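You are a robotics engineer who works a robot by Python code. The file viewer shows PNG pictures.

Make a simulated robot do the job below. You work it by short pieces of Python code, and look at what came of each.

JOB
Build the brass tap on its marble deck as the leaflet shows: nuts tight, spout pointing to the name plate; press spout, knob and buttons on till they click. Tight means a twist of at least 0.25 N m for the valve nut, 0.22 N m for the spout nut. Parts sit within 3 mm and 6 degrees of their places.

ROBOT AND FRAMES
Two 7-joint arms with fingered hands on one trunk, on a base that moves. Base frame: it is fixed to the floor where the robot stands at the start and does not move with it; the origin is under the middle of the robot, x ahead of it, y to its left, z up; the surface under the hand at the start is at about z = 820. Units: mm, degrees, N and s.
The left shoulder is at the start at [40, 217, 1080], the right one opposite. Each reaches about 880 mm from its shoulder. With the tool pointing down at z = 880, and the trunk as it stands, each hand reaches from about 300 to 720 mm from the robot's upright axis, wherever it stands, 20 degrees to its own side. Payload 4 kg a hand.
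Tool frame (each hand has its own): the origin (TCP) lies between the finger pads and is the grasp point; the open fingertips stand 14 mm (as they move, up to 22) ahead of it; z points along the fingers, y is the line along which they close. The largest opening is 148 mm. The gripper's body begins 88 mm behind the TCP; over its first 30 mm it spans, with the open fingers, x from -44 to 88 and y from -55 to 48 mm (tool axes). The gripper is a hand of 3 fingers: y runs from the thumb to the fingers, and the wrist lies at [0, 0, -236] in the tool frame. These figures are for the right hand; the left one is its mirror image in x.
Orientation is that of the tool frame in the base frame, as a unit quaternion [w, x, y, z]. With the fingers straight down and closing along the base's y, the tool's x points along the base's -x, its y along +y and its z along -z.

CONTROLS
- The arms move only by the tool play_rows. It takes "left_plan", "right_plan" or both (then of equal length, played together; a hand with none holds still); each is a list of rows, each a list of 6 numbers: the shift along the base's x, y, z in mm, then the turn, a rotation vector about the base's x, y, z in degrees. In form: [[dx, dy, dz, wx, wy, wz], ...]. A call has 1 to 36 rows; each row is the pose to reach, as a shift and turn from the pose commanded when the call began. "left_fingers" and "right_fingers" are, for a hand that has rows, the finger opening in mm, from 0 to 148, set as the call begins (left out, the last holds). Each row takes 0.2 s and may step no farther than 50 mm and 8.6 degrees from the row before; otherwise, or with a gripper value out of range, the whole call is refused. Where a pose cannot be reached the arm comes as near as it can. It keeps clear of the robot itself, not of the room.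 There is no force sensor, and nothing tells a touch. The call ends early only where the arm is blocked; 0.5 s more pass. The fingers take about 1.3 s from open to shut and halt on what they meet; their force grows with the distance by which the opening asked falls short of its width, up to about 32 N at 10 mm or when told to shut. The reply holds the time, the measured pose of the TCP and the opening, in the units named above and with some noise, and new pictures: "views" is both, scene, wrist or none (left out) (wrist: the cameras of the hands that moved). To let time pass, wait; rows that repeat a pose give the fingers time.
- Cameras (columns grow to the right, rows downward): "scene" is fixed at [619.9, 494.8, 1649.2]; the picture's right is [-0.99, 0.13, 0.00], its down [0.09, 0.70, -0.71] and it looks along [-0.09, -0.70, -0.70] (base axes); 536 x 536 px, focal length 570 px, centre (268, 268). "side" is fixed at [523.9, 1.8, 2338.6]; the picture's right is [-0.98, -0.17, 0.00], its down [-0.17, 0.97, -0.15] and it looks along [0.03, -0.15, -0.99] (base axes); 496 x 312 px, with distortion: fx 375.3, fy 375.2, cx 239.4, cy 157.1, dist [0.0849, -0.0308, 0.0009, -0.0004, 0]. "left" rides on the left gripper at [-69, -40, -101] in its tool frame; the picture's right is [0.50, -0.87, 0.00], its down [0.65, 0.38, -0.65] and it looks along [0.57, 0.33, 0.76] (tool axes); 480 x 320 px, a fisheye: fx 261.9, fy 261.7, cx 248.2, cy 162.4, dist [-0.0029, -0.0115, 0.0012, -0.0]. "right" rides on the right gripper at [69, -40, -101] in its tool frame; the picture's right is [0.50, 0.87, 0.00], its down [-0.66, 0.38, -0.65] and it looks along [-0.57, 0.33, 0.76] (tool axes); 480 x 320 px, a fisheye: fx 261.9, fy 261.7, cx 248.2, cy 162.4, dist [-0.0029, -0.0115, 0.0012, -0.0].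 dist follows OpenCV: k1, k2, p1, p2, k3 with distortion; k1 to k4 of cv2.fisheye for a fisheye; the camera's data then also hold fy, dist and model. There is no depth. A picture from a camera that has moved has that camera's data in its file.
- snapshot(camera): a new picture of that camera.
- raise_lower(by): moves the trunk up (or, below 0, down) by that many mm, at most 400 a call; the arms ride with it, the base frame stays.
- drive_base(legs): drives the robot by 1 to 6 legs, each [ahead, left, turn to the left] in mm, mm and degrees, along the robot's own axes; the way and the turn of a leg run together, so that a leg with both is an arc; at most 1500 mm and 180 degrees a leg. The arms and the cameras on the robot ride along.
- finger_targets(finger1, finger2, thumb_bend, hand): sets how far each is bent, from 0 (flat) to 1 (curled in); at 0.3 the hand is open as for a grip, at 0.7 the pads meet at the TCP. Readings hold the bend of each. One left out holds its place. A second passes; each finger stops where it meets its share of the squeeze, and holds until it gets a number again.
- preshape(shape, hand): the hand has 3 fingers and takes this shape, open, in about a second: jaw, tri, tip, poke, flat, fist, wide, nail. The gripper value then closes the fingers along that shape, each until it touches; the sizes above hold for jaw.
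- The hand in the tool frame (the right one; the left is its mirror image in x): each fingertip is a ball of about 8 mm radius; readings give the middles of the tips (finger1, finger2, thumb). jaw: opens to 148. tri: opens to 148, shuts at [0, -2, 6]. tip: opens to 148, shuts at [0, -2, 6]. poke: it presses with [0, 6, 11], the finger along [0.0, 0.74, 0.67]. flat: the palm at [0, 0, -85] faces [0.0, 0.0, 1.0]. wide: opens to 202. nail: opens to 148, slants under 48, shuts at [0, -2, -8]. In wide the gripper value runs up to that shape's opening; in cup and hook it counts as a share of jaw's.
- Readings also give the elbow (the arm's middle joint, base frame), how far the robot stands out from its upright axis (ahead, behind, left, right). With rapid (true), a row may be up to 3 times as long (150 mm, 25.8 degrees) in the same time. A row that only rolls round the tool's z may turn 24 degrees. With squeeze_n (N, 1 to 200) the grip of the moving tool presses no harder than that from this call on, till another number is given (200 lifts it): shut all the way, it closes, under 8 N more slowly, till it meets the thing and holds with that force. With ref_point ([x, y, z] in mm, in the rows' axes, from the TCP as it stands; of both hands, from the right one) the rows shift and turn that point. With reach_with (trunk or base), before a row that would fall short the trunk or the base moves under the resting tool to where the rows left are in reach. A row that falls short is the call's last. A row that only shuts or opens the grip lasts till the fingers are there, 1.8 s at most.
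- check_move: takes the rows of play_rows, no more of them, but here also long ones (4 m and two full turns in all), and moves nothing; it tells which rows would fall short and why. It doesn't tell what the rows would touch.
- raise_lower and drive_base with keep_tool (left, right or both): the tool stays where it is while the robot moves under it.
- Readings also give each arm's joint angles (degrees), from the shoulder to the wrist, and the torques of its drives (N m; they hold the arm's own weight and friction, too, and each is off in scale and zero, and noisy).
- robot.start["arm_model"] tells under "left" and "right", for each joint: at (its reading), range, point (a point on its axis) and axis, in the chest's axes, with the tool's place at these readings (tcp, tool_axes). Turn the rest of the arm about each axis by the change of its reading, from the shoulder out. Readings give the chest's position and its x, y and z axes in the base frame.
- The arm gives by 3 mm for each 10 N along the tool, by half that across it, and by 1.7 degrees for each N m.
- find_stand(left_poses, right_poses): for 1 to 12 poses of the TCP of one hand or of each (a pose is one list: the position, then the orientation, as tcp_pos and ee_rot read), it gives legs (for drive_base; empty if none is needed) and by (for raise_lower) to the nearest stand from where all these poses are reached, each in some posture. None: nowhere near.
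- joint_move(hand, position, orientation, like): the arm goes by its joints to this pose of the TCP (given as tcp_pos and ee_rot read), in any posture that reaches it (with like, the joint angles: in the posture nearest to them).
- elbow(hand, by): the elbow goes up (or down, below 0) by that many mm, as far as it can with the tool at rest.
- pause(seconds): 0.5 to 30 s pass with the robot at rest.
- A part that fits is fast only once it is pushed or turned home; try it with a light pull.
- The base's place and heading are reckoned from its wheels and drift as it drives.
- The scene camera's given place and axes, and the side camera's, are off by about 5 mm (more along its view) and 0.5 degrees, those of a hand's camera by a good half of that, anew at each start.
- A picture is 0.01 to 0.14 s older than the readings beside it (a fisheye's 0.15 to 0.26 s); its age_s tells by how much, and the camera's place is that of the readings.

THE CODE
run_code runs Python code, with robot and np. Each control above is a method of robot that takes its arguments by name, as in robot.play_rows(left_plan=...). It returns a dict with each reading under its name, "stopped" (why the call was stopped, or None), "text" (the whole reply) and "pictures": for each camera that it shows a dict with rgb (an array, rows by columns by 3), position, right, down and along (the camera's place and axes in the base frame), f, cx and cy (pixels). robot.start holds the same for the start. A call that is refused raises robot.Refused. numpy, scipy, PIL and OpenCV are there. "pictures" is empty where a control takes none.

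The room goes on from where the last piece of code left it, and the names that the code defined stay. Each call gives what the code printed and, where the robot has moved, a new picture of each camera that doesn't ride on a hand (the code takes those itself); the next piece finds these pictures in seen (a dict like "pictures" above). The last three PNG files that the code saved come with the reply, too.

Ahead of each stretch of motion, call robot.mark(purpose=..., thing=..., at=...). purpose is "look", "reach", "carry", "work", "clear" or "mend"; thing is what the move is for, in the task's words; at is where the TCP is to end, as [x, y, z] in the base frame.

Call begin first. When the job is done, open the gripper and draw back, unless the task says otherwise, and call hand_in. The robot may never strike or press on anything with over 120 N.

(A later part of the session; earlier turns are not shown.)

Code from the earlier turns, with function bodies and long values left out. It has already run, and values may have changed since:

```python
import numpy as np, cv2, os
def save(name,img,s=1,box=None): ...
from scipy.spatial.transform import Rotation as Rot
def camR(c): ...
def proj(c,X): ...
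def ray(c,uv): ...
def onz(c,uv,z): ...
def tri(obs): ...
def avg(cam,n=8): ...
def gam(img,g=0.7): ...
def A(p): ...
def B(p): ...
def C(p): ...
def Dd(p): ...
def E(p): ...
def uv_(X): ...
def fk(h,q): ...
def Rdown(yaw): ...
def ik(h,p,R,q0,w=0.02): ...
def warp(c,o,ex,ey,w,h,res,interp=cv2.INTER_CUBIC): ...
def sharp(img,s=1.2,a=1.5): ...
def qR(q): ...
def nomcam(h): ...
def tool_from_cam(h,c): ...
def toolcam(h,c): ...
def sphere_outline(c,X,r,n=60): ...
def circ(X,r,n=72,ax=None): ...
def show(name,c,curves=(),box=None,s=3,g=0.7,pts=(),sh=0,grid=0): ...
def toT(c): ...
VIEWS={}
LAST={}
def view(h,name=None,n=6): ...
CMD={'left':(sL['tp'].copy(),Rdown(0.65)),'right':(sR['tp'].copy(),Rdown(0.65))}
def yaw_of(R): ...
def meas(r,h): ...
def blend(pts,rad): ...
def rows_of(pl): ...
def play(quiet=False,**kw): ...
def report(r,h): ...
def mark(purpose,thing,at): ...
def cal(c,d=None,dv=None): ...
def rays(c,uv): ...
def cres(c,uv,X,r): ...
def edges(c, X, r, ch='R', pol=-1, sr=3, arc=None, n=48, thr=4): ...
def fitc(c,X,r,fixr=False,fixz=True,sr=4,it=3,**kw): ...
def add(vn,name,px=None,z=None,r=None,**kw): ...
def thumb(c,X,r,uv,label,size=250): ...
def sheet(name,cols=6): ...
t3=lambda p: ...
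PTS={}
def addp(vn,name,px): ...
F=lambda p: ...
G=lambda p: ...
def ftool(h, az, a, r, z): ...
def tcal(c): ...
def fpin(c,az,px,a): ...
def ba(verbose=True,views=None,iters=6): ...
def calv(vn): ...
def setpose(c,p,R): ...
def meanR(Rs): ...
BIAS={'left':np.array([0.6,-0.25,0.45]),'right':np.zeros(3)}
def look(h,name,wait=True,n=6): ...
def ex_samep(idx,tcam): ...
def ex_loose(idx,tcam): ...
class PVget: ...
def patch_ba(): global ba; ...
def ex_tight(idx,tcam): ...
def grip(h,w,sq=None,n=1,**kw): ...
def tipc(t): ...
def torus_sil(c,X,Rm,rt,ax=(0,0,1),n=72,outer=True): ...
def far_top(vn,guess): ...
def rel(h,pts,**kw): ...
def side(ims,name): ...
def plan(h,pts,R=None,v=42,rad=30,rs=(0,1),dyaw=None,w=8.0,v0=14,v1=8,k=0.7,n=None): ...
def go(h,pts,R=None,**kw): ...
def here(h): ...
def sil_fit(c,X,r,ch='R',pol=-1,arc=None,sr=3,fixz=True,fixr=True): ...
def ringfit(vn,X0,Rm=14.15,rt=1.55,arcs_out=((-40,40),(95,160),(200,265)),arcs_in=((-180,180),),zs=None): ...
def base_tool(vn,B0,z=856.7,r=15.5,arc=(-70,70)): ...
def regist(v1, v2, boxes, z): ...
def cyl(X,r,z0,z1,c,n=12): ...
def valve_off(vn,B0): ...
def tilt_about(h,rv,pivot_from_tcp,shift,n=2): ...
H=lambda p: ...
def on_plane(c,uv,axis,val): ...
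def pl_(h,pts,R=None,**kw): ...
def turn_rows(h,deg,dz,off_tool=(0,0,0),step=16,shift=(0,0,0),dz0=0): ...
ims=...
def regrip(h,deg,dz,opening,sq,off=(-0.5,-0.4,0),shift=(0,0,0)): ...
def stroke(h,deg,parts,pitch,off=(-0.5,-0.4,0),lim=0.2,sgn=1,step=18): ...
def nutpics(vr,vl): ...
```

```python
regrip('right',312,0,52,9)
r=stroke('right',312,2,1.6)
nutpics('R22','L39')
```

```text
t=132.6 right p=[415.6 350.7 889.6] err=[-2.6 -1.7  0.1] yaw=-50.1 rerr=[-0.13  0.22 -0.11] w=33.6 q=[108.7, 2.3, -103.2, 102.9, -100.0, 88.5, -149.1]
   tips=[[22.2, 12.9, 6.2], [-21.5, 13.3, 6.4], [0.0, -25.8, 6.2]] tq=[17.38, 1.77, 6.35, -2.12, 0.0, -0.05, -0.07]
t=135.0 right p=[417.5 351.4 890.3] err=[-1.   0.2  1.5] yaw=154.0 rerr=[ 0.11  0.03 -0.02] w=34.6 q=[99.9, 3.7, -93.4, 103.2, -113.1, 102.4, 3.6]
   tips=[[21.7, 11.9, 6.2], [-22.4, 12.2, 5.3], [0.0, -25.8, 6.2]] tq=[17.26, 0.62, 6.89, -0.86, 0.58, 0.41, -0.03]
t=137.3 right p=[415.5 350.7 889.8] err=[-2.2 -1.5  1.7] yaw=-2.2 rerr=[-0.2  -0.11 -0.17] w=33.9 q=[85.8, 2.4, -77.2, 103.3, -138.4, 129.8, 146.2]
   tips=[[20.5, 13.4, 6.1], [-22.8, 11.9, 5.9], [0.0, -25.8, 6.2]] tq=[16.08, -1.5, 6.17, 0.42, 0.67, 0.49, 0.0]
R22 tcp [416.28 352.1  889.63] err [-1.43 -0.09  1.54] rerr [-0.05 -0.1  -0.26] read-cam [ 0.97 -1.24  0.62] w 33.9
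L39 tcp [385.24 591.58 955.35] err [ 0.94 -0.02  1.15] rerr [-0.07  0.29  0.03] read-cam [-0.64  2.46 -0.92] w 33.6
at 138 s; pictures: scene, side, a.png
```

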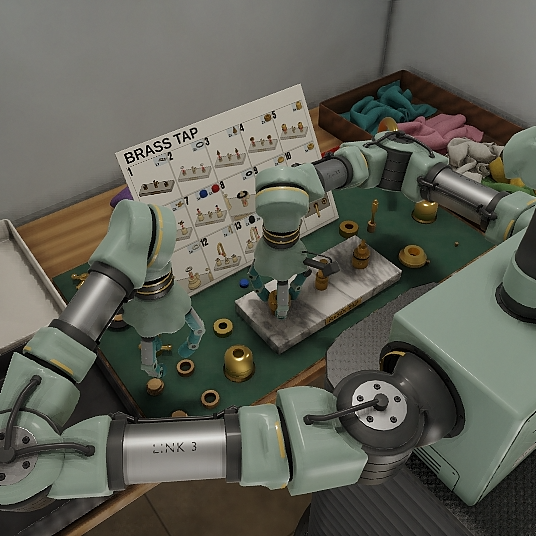

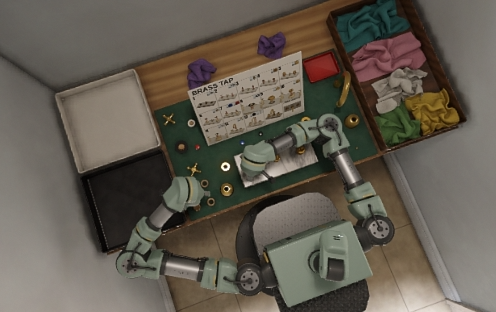

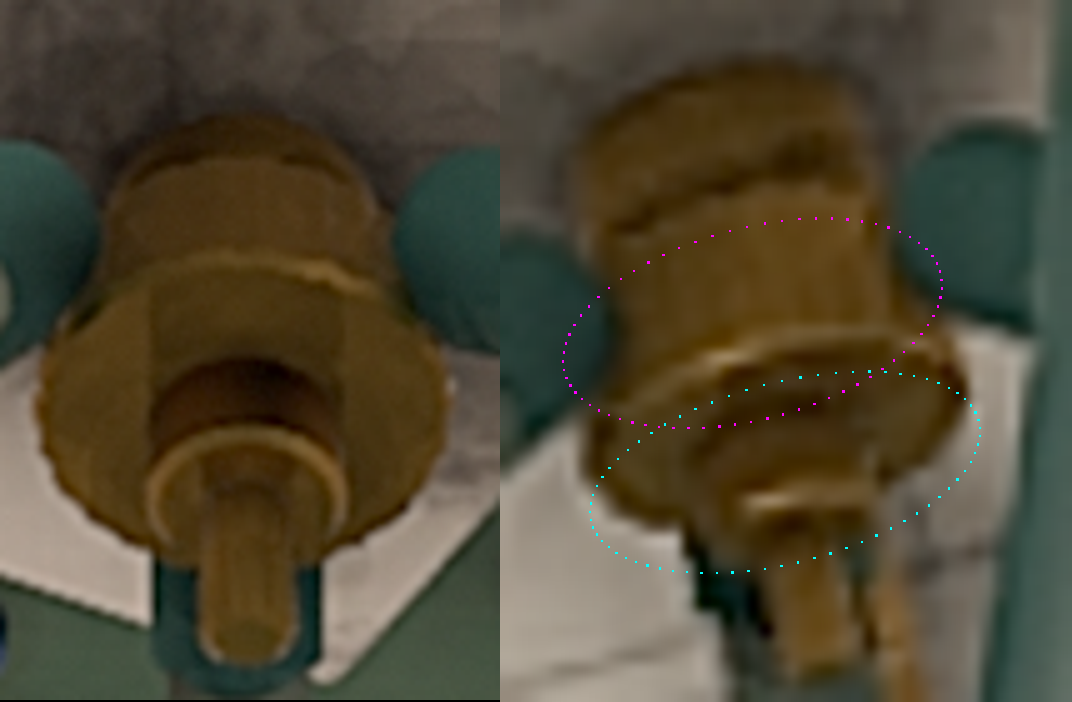

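```python
regrip('right',312,0,52,9)
r=stroke('right',312,4,1.9)
nutpics('R23','L40')
```

```text
t=143.5 right p=[415.2 351.5 887.5] err=[-2.9 -0.9 -0.6] yaw=-50.1 rerr=[-0.12  0.1  -0.11] w=36.5 q=[108.3, 2.2, -103.5, 103.2, -100.4, 88.0, -148.4]
   tips=[[22.1, 13.6, 6.4], [-23.6, 12.4, 5.2], [0.9, -23.9, 6.1]] tq=[17.48, 2.12, 6.31, -2.7, -0.34, -0.19, -0.07]
t=145.1 right p=[416.3 351.6 888.8] err=[-2.5 -0.4  1.1] yaw=-128.4 rerr=[ 0.03  0.25 -0.35] w=35.7 q=[105.2, 3.2, -99.2, 103.0, -105.0, 93.8, -71.9]
   tips=[[22.6, 11.3, 6.7], [-22.1, 13.2, 5.4], [0.5, -25.2, 6.0]] tq=[18.15, 2.37, 6.39, -2.1, -0.11, 0.58, -0.02]
t=146.6 right p=[417.1 350.4 889.1] err=[-1.3 -0.8  1.8] yaw=153.7 rerr=[ 0.36 -0.01 -0.26] w=35.7 q=[100.1, 3.9, -93.8, 103.5, -112.8, 101.7, 4.2]
   tips=[[22.4, 11.6, 5.9], [-22.6, 12.0, 5.2], [0.2, -26.3, 5.9]] tq=[16.94, 1.76, 6.15, -0.53, 0.6, 0.75, 0.0]
t=148.1 right p=[416.5 350.2 888.9] err=[-1.2 -1.2  2. ] yaw=75.9 rerr=[-0.06  0.15 -0.12] w=36.2 q=[93.3, 3.7, -86.6, 103.2, -123.4, 113.5, 77.1]
   tips=[[23.2, 8.2, 5.7], [-22.6, 14.0, 5.2], [0.2, -26.3, 5.9]] tq=[17.48, -0.33, 6.11, -0.51, 0.74, 0.67, 0.18]
t=149.7 right p=[413.5 351.  887.7] err=[-4.2 -1.2  1.3] yaw=-1.9 rerr=[-0.01  0.26  0.15] w=36.5 q=[85.8, 2.4, -77.6, 103.0, -137.6, 128.9, 146.2]
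   tips=[[21.9, 10.3, 5.1], [-22.8, 14.6, 5.2], [-0.1, -25.2, 6.1]] tq=[16.99, -1.18, 6.37, -0.56, -0.27, -0.35, 0.13]
R23 tcp [415.41 351.89 887.72] err [-2.3  -0.3   1.27] rerr [-0.01  0.29  0.23] read-cam [-0.88  0.05  0.14] w 36.7
L40 tcp [384.6  591.99 955.6 ] err [0.3  0.39 1.4 ] rerr [-0.05  0.33  0.02] read-cam [-0.17  1.74 -1.  ] w 33.6
at 150 s; pictures: scene, side, a.png
```

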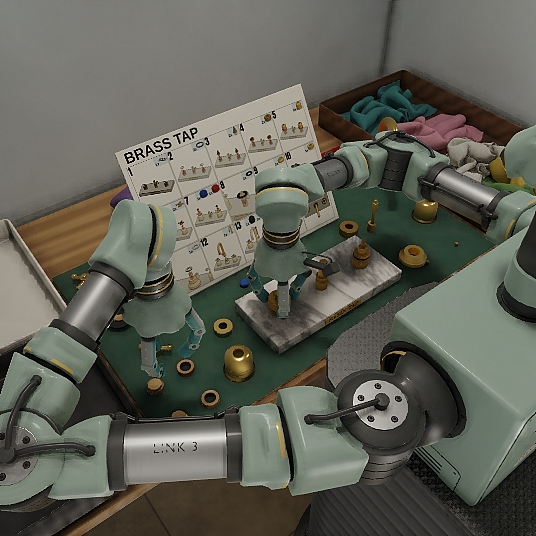

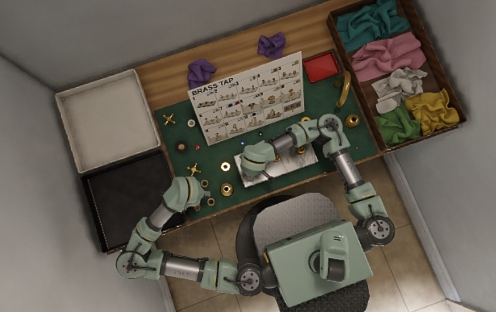

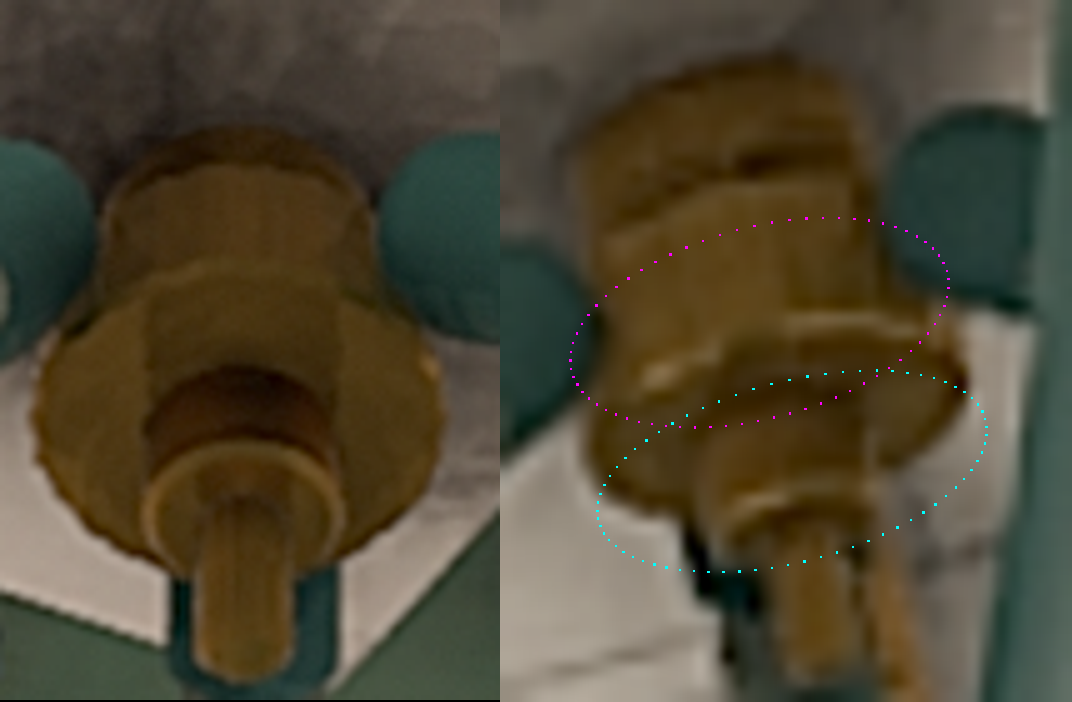

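```python
r=grip('right',0,28)
for i in range(2):
    r=play(right=turn_rows('right',-10,0,(-0.5,-0.4,0),step=5))
    if r['right_joint torques'][6]>0.42: break
nutpics('R24','L41')
print(LAST['r']['right_joint torques'])
```

```text
t=151.0 right p=[414.2 350.6 887.3] err=[-3.5 -1.6  0.9] yaw=-1.6 rerr=[-0.11  0.2   0.4 ] w=36.7 q=[85.7, 2.4, -77.7, 103.1, -137.6, 128.8, 146.1]
   tips=[[19.7, 9.7, 4.6], [-22.4, 14.0, 5.0], [-0.9, -25.0, 5.6]] tq=[18.13, -0.3, 6.85, -1.23, -0.81, -0.53, 0.18]
t=152.1 right p=[413.9 350.9 887.4] err=[-3.9 -1.4  1. ] yaw=-11.1 rerr=[0.06 0.15 0.89] w=36.7 q=[84.8, 2.3, -76.7, 103.4, -139.8, 130.8, 154.5]
   tips=[[19.5, 9.6, 5.2], [-23.2, 14.5, 5.0], [0.1, -24.7, 5.5]] tq=[18.35, 1.57, 6.88, -1.07, -0.75, -0.02, 0.41]
t=153.1 right p=[408.3 345.9 885.7] err=[-9.5 -6.5 -0.7] yaw=-21.3 rerr=[-0.34  0.97  0.69] w=32.0 q=[83.7, 2.2, -75.6, 103.8, -141.5, 133.6, 163.1]
   tips=[[17.6, 14.5, 4.7], [-14.0, -14.9, -8.1], [0.1, -16.2, 2.0]] tq=[22.37, 0.42, 8.45, -4.09, -4.29, -2.9, 0.14]
R24 tcp [408.56 351.89 890.93] err [-9.32 -0.44  4.48] rerr [-0.51  0.71  0.18] read-cam [-1.05  1.28 -0.05] w 11.1
L41 tcp [383.23 590.94 955.85] err [-1.07 -0.66  1.65] rerr [-0.1   0.22 -0.01] read-cam [ 0.68 -0.69 -0.58] w 33.6
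[19.04, 3.59, 5.17, -4.6, -3.91, -2.57, -0.13]
at 154 s; pictures: scene, side, a.png
```

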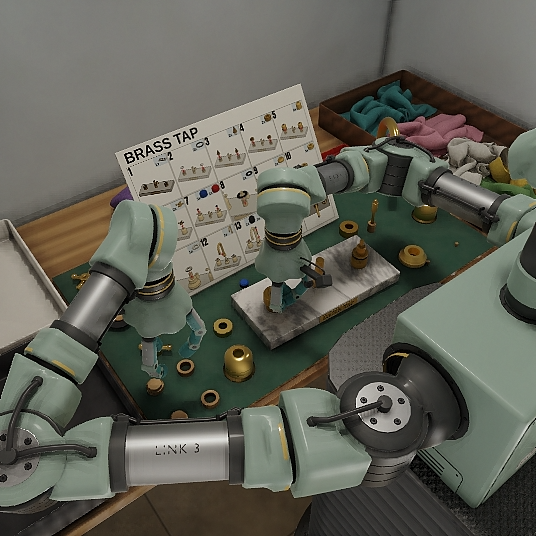

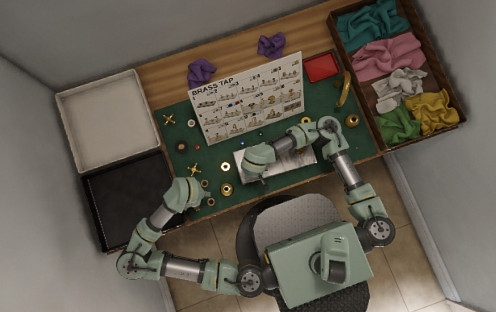

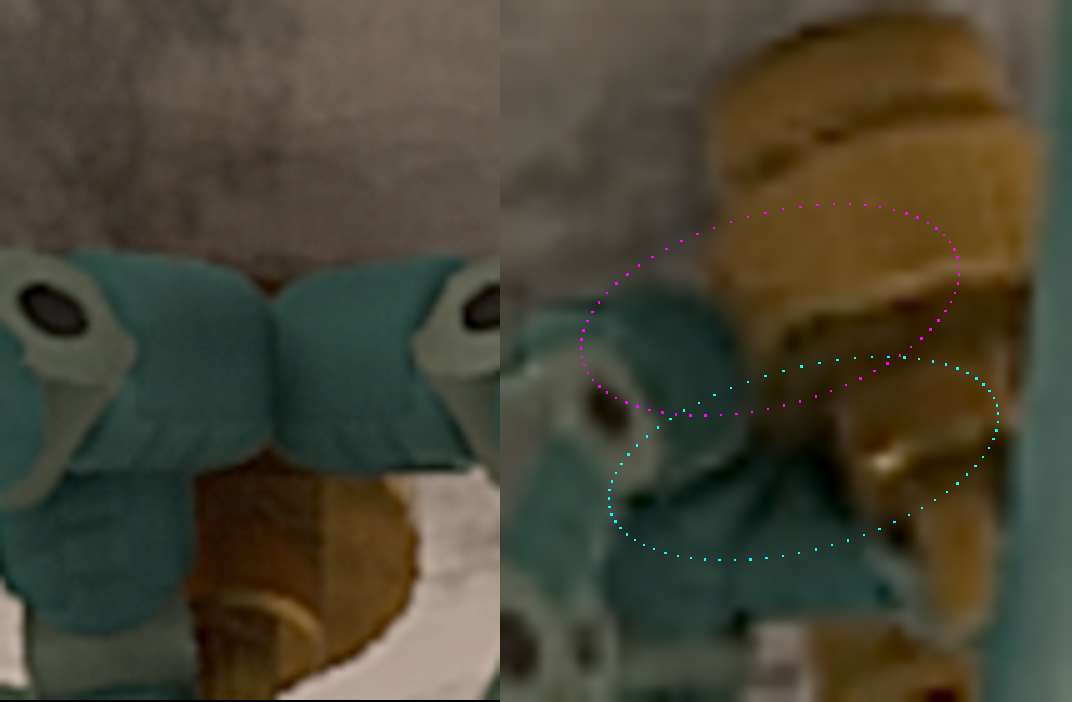

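```python
r=LAST['r']; print(r['right_fingertips'],r['right_bend'],r['right_width'])
c=VIEWS['R24']; tc=tcal(c)
show('a.png',tc,[sphere_outline(tc,t,8) for t in c['tips']],g=0.6)
S3=view('scene','S3',8)
show('b.png',cal(S3),[circ([417,350.7,892],20)],pts=[PTS[k] for k in ['deckFL','deckBR','risertop','guideh']],box=(215,215,415,365),s=7)
show('c.png',cal('L41'),box=(250,170,400,320),s=7,sh=1)
```

```text
[[4.8, 6.3, -0.7], [-7.6, -13.9, -5.7], [-1.1, -5.1, -0.7]] [0.72, 0.76, 0.69] 11.1
at 154 s; pictures: a.png, b.png, c.png
```

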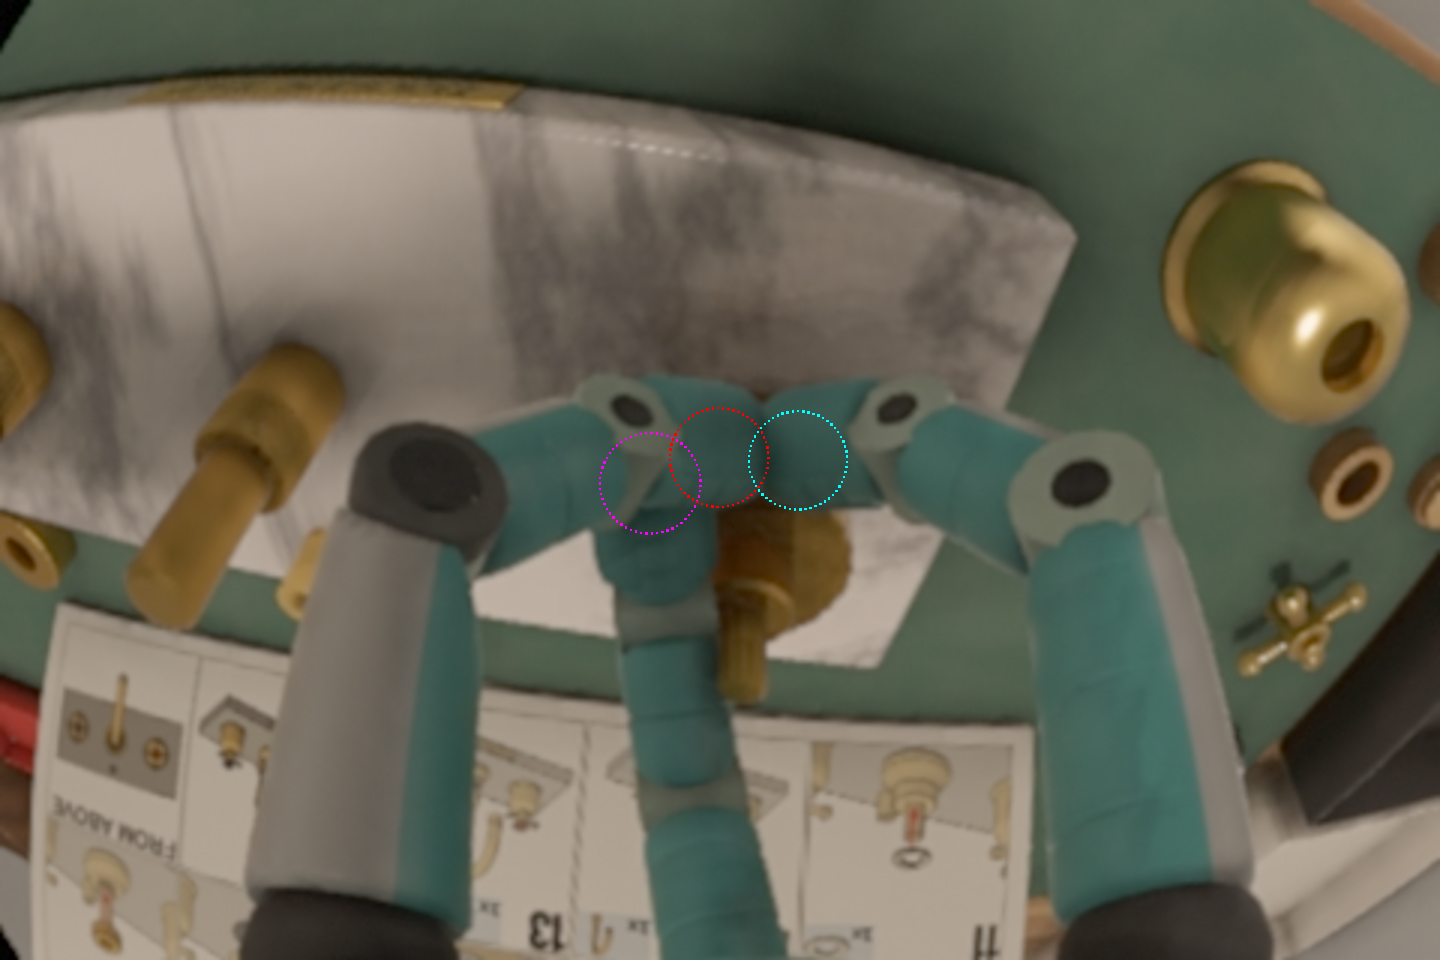

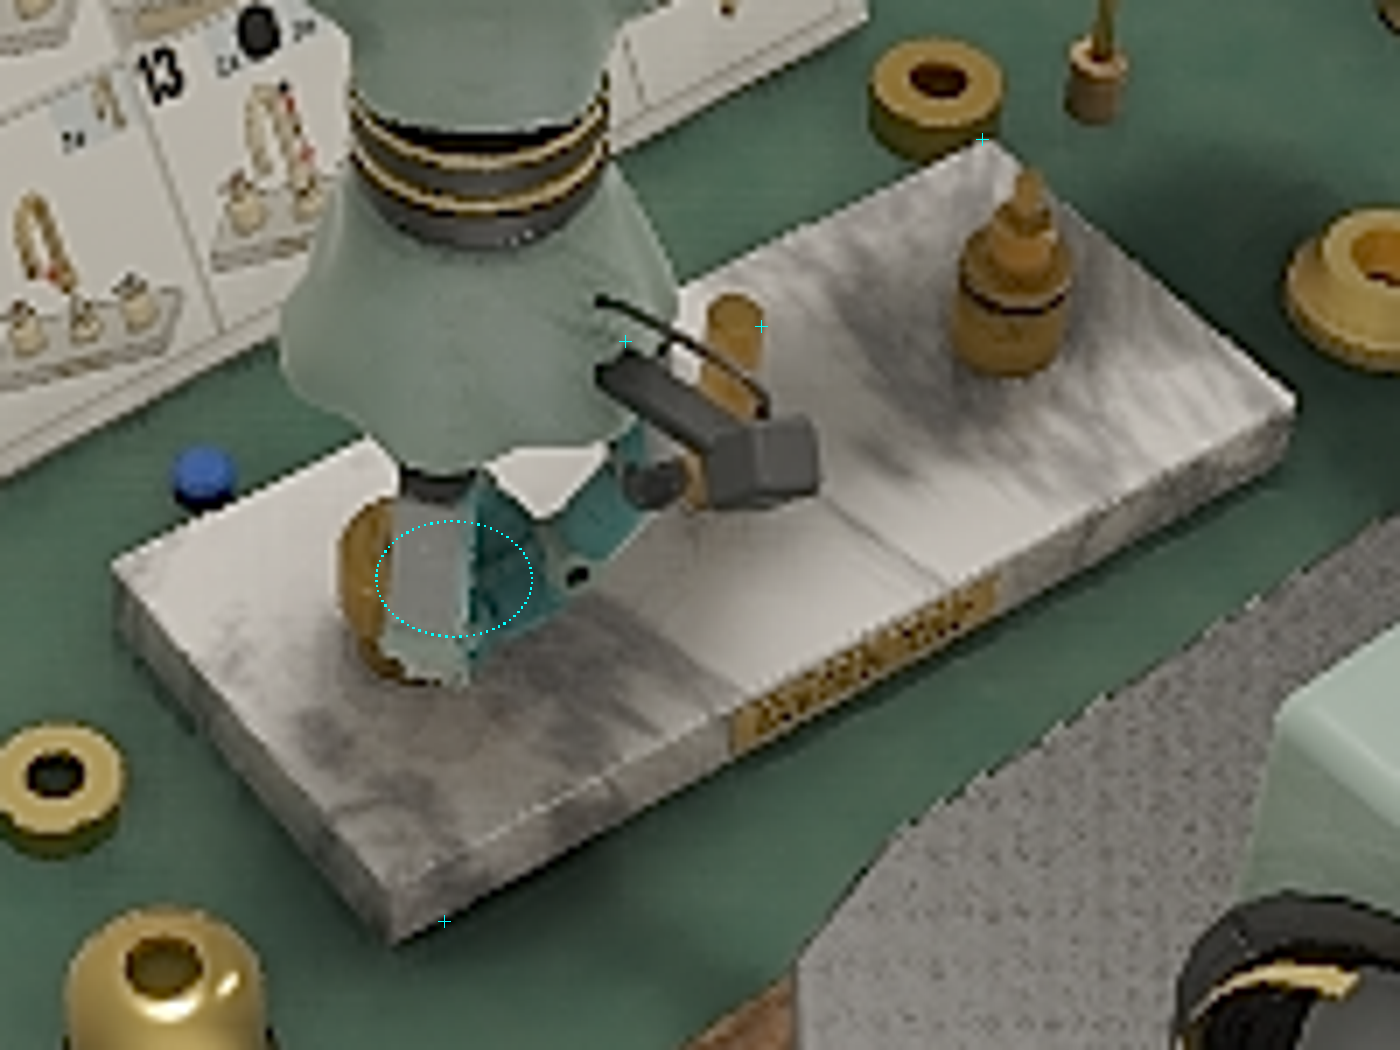

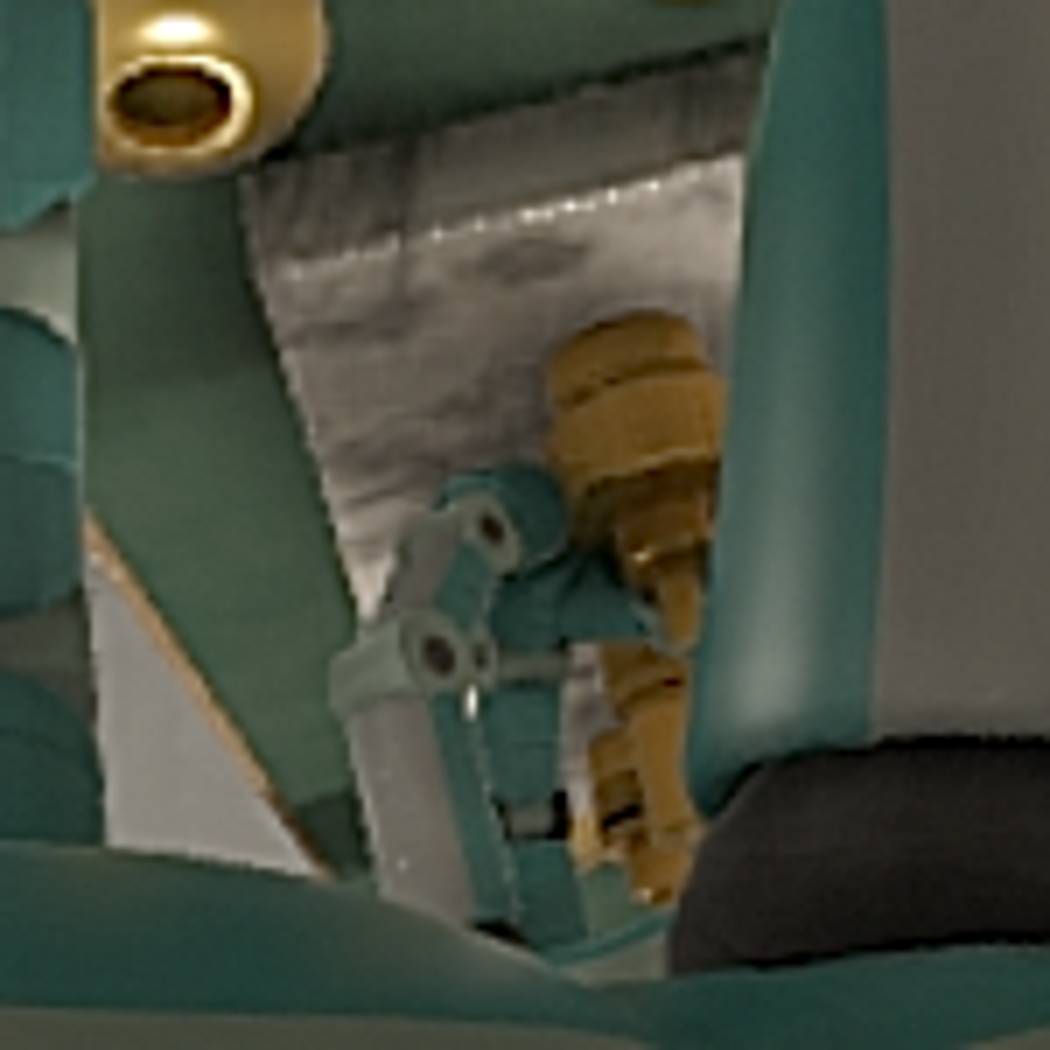

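```python
mark('mend','valve nut',[405,351,945])
r=rel('right',[[-11,-1,4],[-13,-1,20],[-13,-1,56]],v=14,v0=8,rad=5,squeeze_n=3)
print(r['right_bend'])
c=look('right','R25'); tc=tcal(c)
show('a.png',tc,[sphere_outline(tc,t,8) for t in c['tips']],g=0.6)
```

```text
t=155.7 right p=[401.5 350.2 944.2] err=[-3.4 -1.1  1.8] yaw=-21.9 rerr=[-0.08  0.22  0.12] w=0.0 q=[90.1, 1.2, -71.8, 103.7, -137.7, 137.6, 163.7]
   tips=[[6.9, 4.7, 6.9], [-7.8, 3.8, 7.4], [0.1, -7.4, 6.8]] tq=[17.56, -0.2, 6.2, -0.94, 0.01, 0.06, -0.07]
[0.69, 0.69, 0.7]
R25 tcp [402.78 350.84 944.88] err [-2.1  -0.49  2.43] rerr [-0.09  0.11 -0.06] read-cam [ 0.28 -0.08 -0.97] w 0.0
at 156 s; pictures: scene, side, a.png
```

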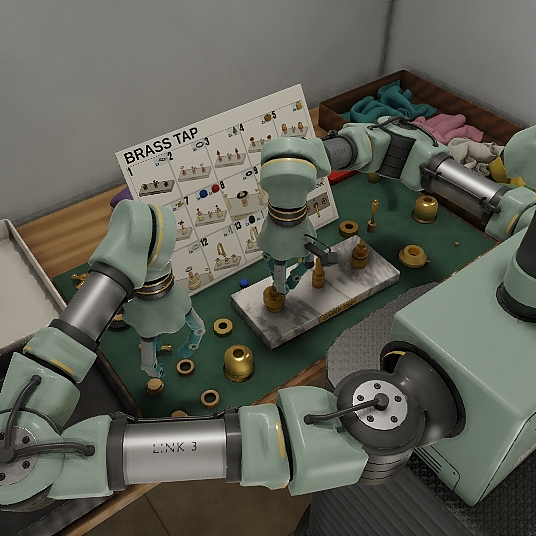

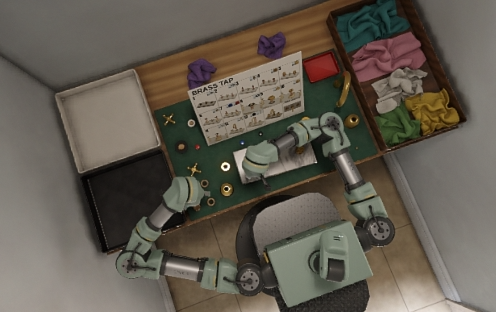

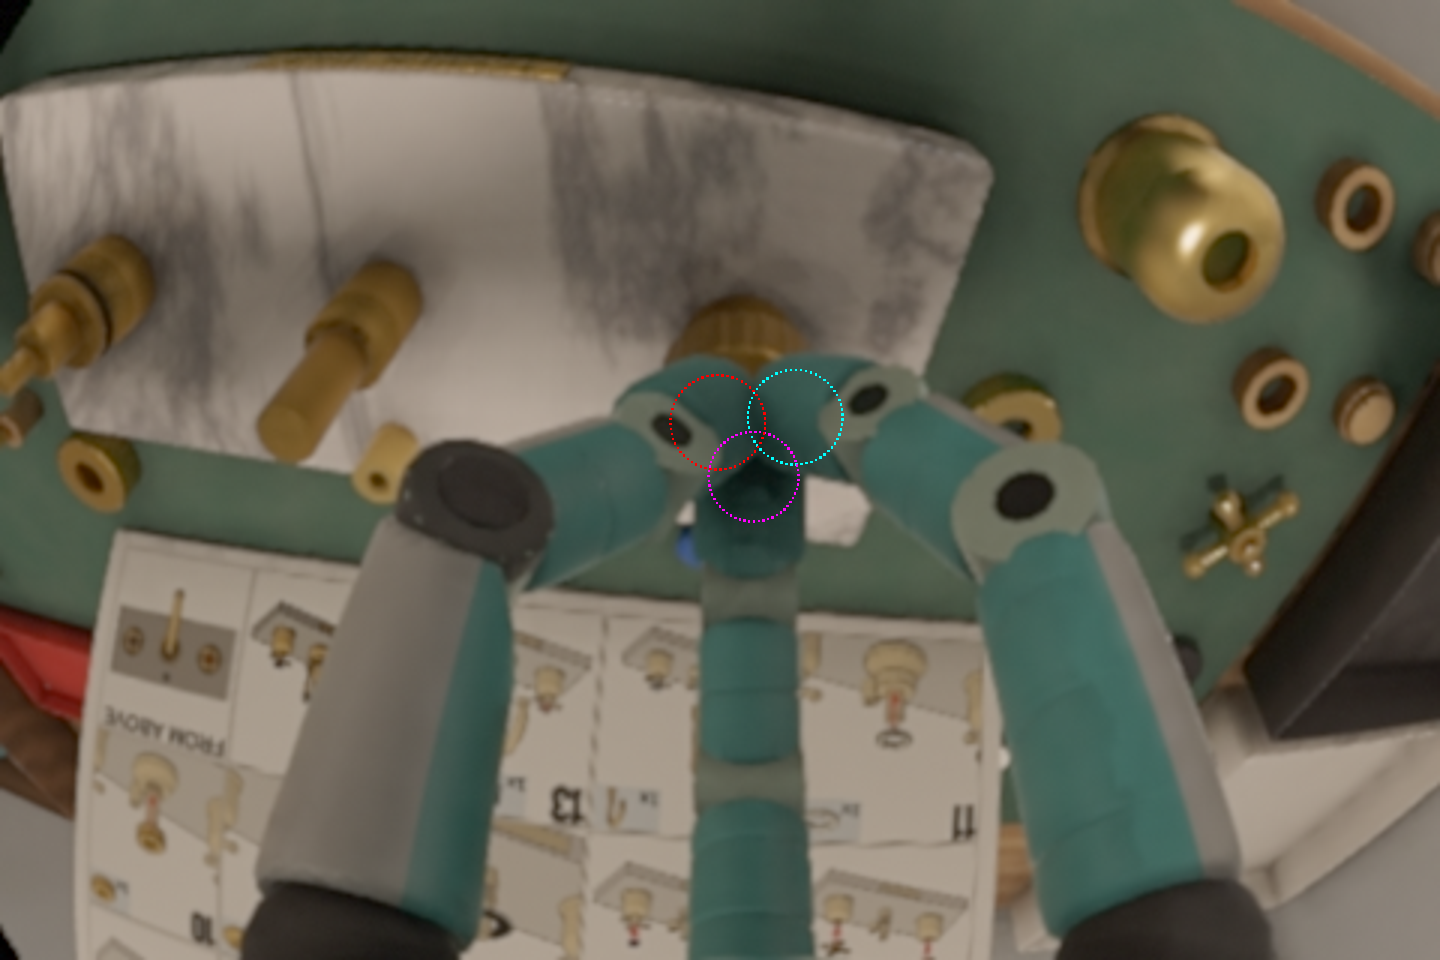

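```python
S4=view('scene','S4',8); cc=cal('R25')
im1=show(None,cc,box=(0,60,160,180),s=9,sh=1,grid=0); im1.save('a.png')
show('b.png',cal(S4),box=(215,215,415,365),s=7)
for n,p,z in [('riser',(287,435),922.7),('guide',(378,481),876.4),('FL',(993,178),856.6),('BL',(855,545),856.6),('BR',(70,428),856.6),('nutB',(88,478),846.3),('bellL',(1226,260),875.7)]:
    print(n,onz(cc,t3(p),z))
```

```text
riser [425.653 252.329 922.7  ]
guide [478.192 249.044 876.4  ]
FL [371.488 409.536 856.6  ]
BL [502.187 402.34  856.6  ]
BR [488.296  92.686 856.6  ]
nutB [524.852  77.61  846.3  ]
bellL [371.109 473.507 875.7  ]
at 156 s; pictures: a.png, b.png
```

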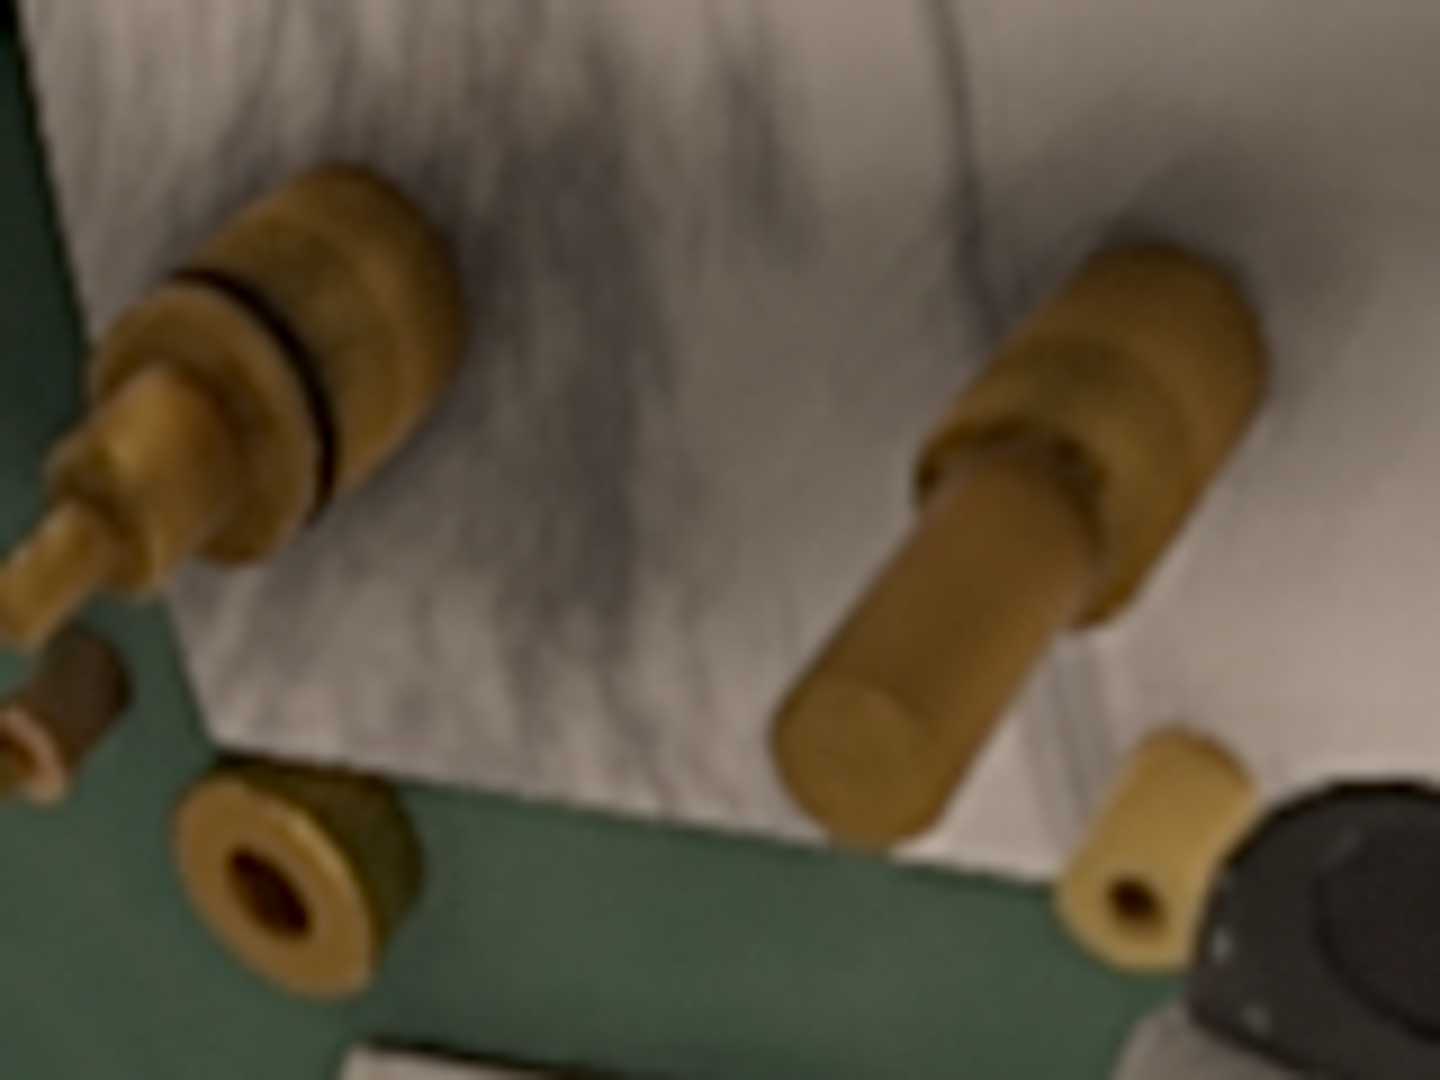

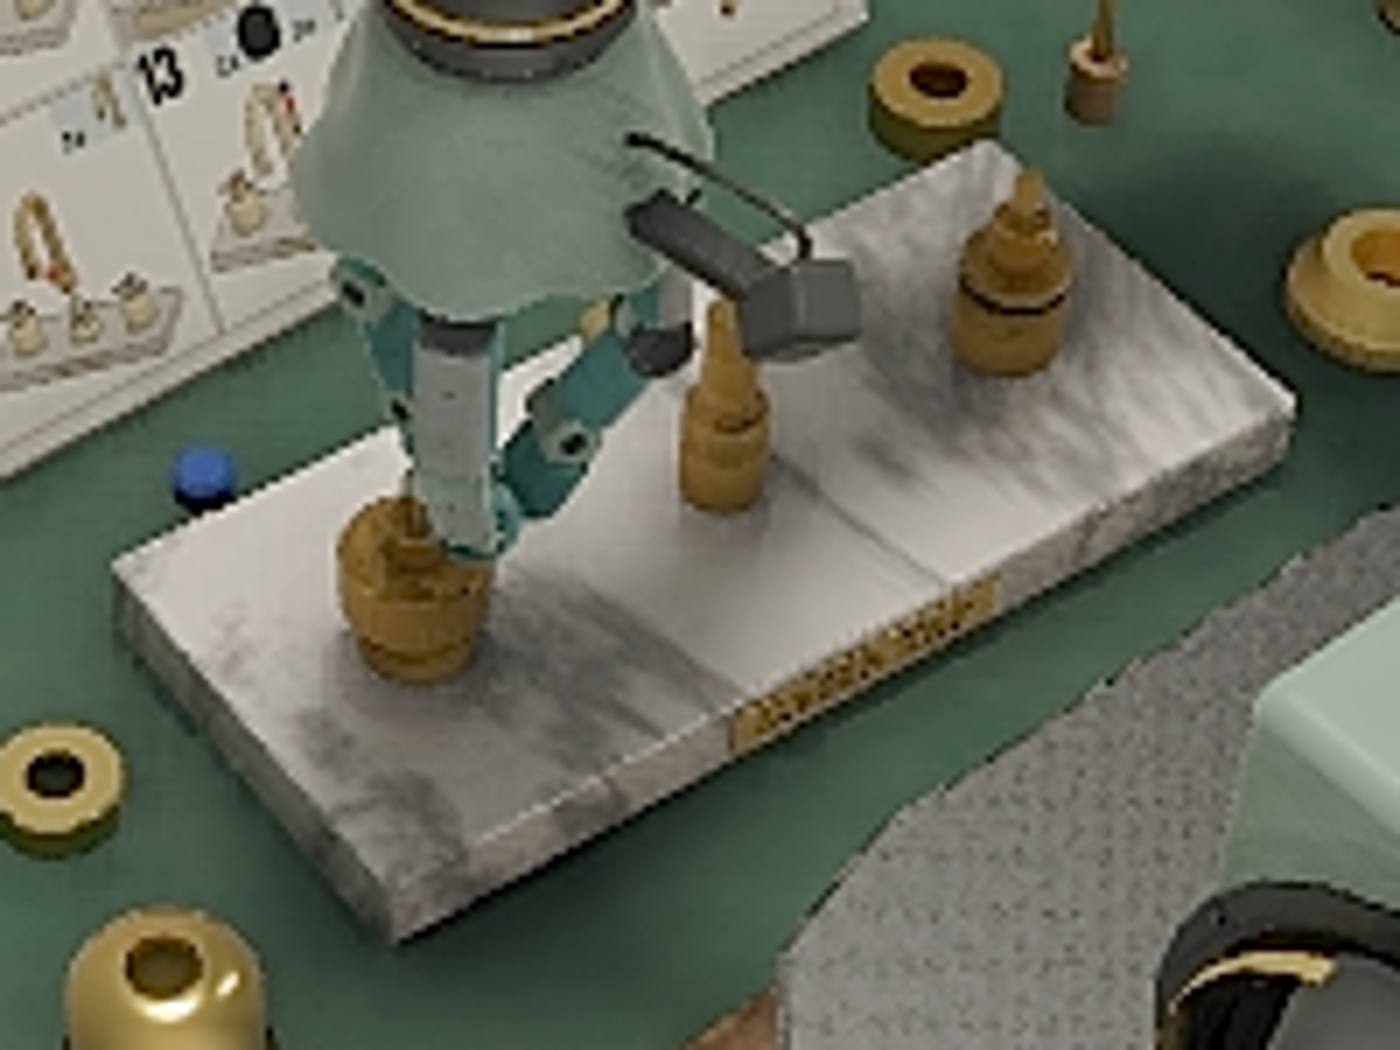

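```python
BIAS['right']=np.array([-1.2,-0.5,1.4])
mark('mend','valve nut',[431.8,353.6,888.5])
r=go('right',[[431.8,353.6,940],[431.8,353.6,888.5]],Rdown(40),rad=15,rs=(0,0.75),f=54,squeeze_n=20,v1=5)
c=look('right','R26'); cc=cal(c)
def nut_fit(vn,X0,r=20.1,arcs=((75,150),(210,285))):
    c=VIEWS[vn]; X,rr,uv,e=fitc(cal(c),X0,r,arc=list(arcs),ch='RB',sr=4,fixr=True,n=96); return X,uv,e
Xb=base_tool('R26',(431.8,353.6),arc=(-40,40))+c['tp']; Xn,uv,e=nut_fit('R26',[431.8,353.6,891.5]); print(Xb,Xn,len(uv),e,c['tR'].T@(Xn-c['tp']),tipc(c['tips']))
show('a.png',cc,[circ(Xn,20.1),circ(Xb,15.5),circ([Xn[0],Xn[1],918],4),circ([Xn[0],Xn[1],903],8.8)],box=(170,70,330,230),s=6,g=0.6,sh=1)
```

```text
t=158.5 right p=[429.7 352.8 886.9] err=[-3.3 -1.3 -0.2] yaw=40.0 rerr=[-0.18  0.15 -0.03] w=54.1 q=[90.9, 3.1, -83.0, 99.8, -128.5, 119.6, 106.7]
   tips=[[30.2, 16.3, 5.6], [-29.7, 17.5, 5.6], [0.6, -36.2, 6.5]] tq=[17.41, 0.75, 6.18, -0.46, -0.08, -0.05, -0.02]
R26 tcp [431.16 353.44 887.52] err [-1.84 -0.66  0.42] rerr [-0.14  0.18 -0.02] read-cam [ 0.02 -0.01 -0.86] w 54.1
[431.8 353.6 856.7] [431.298 353.779 891.5  ] 24 0.3111820676492534 [-0.308  0.176 -3.983] (array([-0.113, -1.204,  5.9  ]), np.float64(27.003452964913734))
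at 159 s; pictures: scene, side, a.png
```

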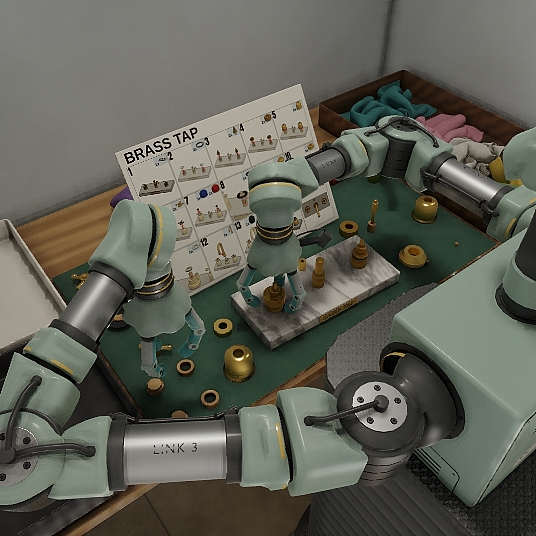

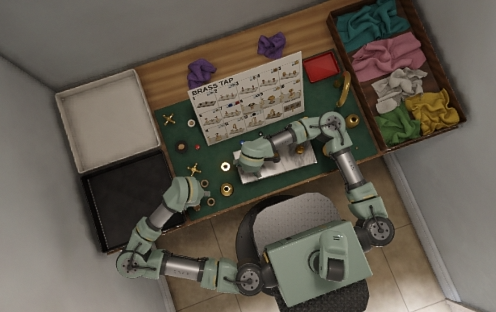

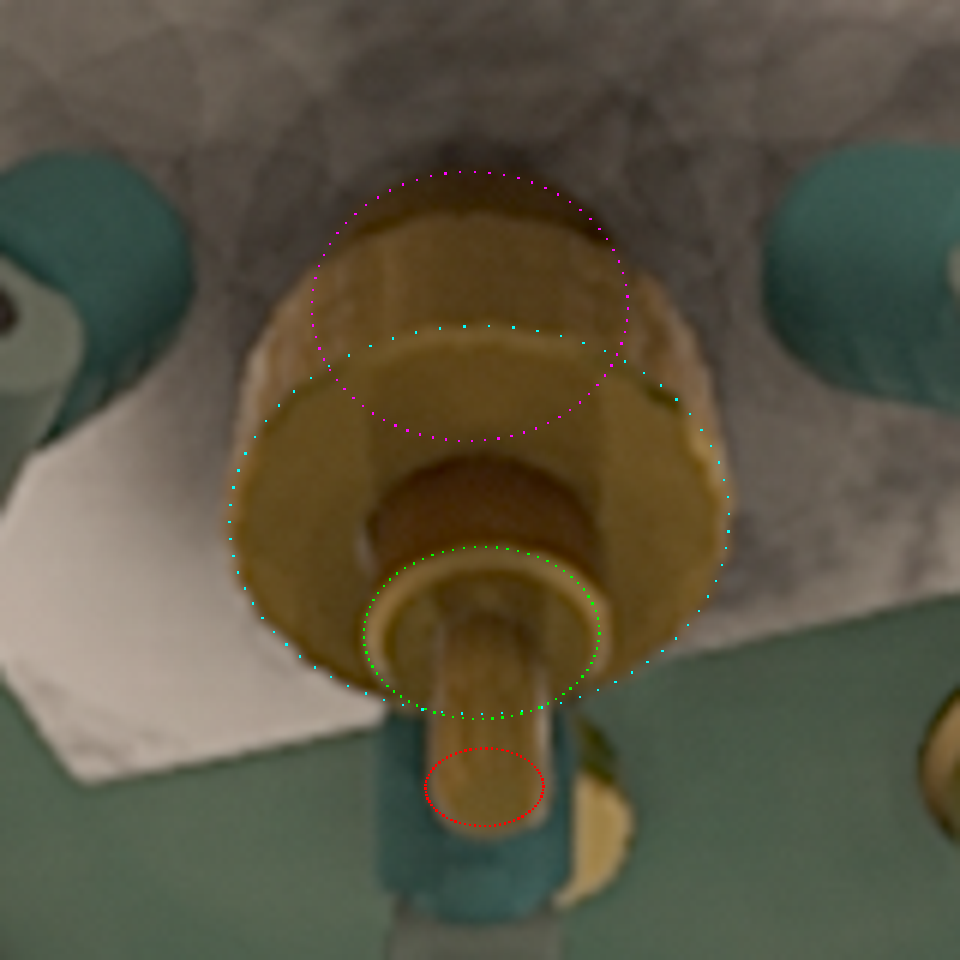

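```python
def tipaz(r,h):
    t=np.array(r[h+'_fingertips']); return np.round(np.degrees(np.arctan2(t[:,1],t[:,0])),0)
def tighten(h,steps,goal,sgn=1,off=(0,0,0)):
    az0=tipaz(LAST['r'],h)
    for s in steps:
        r=play(**{h:turn_rows(h,-s,0,off,step=5)},quiet=True)
        p,R=meas(r,h); e=np.degrees(Rot.from_matrix(R@CMD[h][1].T).as_rotvec()); tq=r[h+'_joint torques']
        print('yaw',round(yaw_of(R),1),'lag',e[2].round(2),'tq7',tq[6],'tq56',tq[4:6],'err',(p-CMD[h][0]).round(1),'az',tipaz(r,h)-az0,'w',r[h+'_width'])
        if sgn*tq[6]>=goal or np.abs(tipaz(r,h)-az0).max()>12 or max(abs(tq[4]),abs(tq[5]))>1.6: break
    return r
mark('work','valve nut',[431.3,353.6,888])
r=grip('right',0,20)
c=look('right','R27',wait=False)
r=tighten('right',[8,4,3,3,3,3],0.34)
c=look('right','R28',wait=False)
side([show(None,VIEWS[v],box=(190,80,310,200),s=6,g=0.7,sh=2) for v in ['R27','R28']],'a.png')
```

```text
t=160.5 right p=[431.3 351.9 886.4] err=[-1.7 -2.2 -0.7] yaw=40.0 rerr=[-0.34  0.13 -0.03] w=36.5 q=[90.8, 3.2, -83.0, 99.9, -128.6, 119.6, 106.9]
   tips=[[20.6, 13.4, 5.3], [-21.8, 12.9, 4.5], [-0.3, -24.1, 4.9]] tq=[18.16, 0.01, 7.24, -0.27, -0.05, -0.16, -0.11]
R27 tcp [431.9  353.17 886.99] err [-1.1  -0.93 -0.11] rerr [-0.23  0.16 -0.09] read-cam [ 1.26 -0.98 -0.65] w 36.5
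yaw 32.0 lag 0.01 tq7 -0.01 tq56 [0.09, -0.17] err [-2.7 -0.4 -0.3] az [-10.  -3.   1.] w 36.3
yaw 28.2 lag 0.2 tq7 0.24 tq56 [0.32, -0.11] err [-3.  -0.4 -0.3] az [-13.  -5.   1.] w 36.3
R28 tcp [431.43 353.94 888.01] err [-1.57 -0.16  0.91] rerr [-0.11  0.02  0.25] read-cam [-0.03  0.84 -1.68] w 36.3
at 162 s; pictures: scene, side, a.png
```

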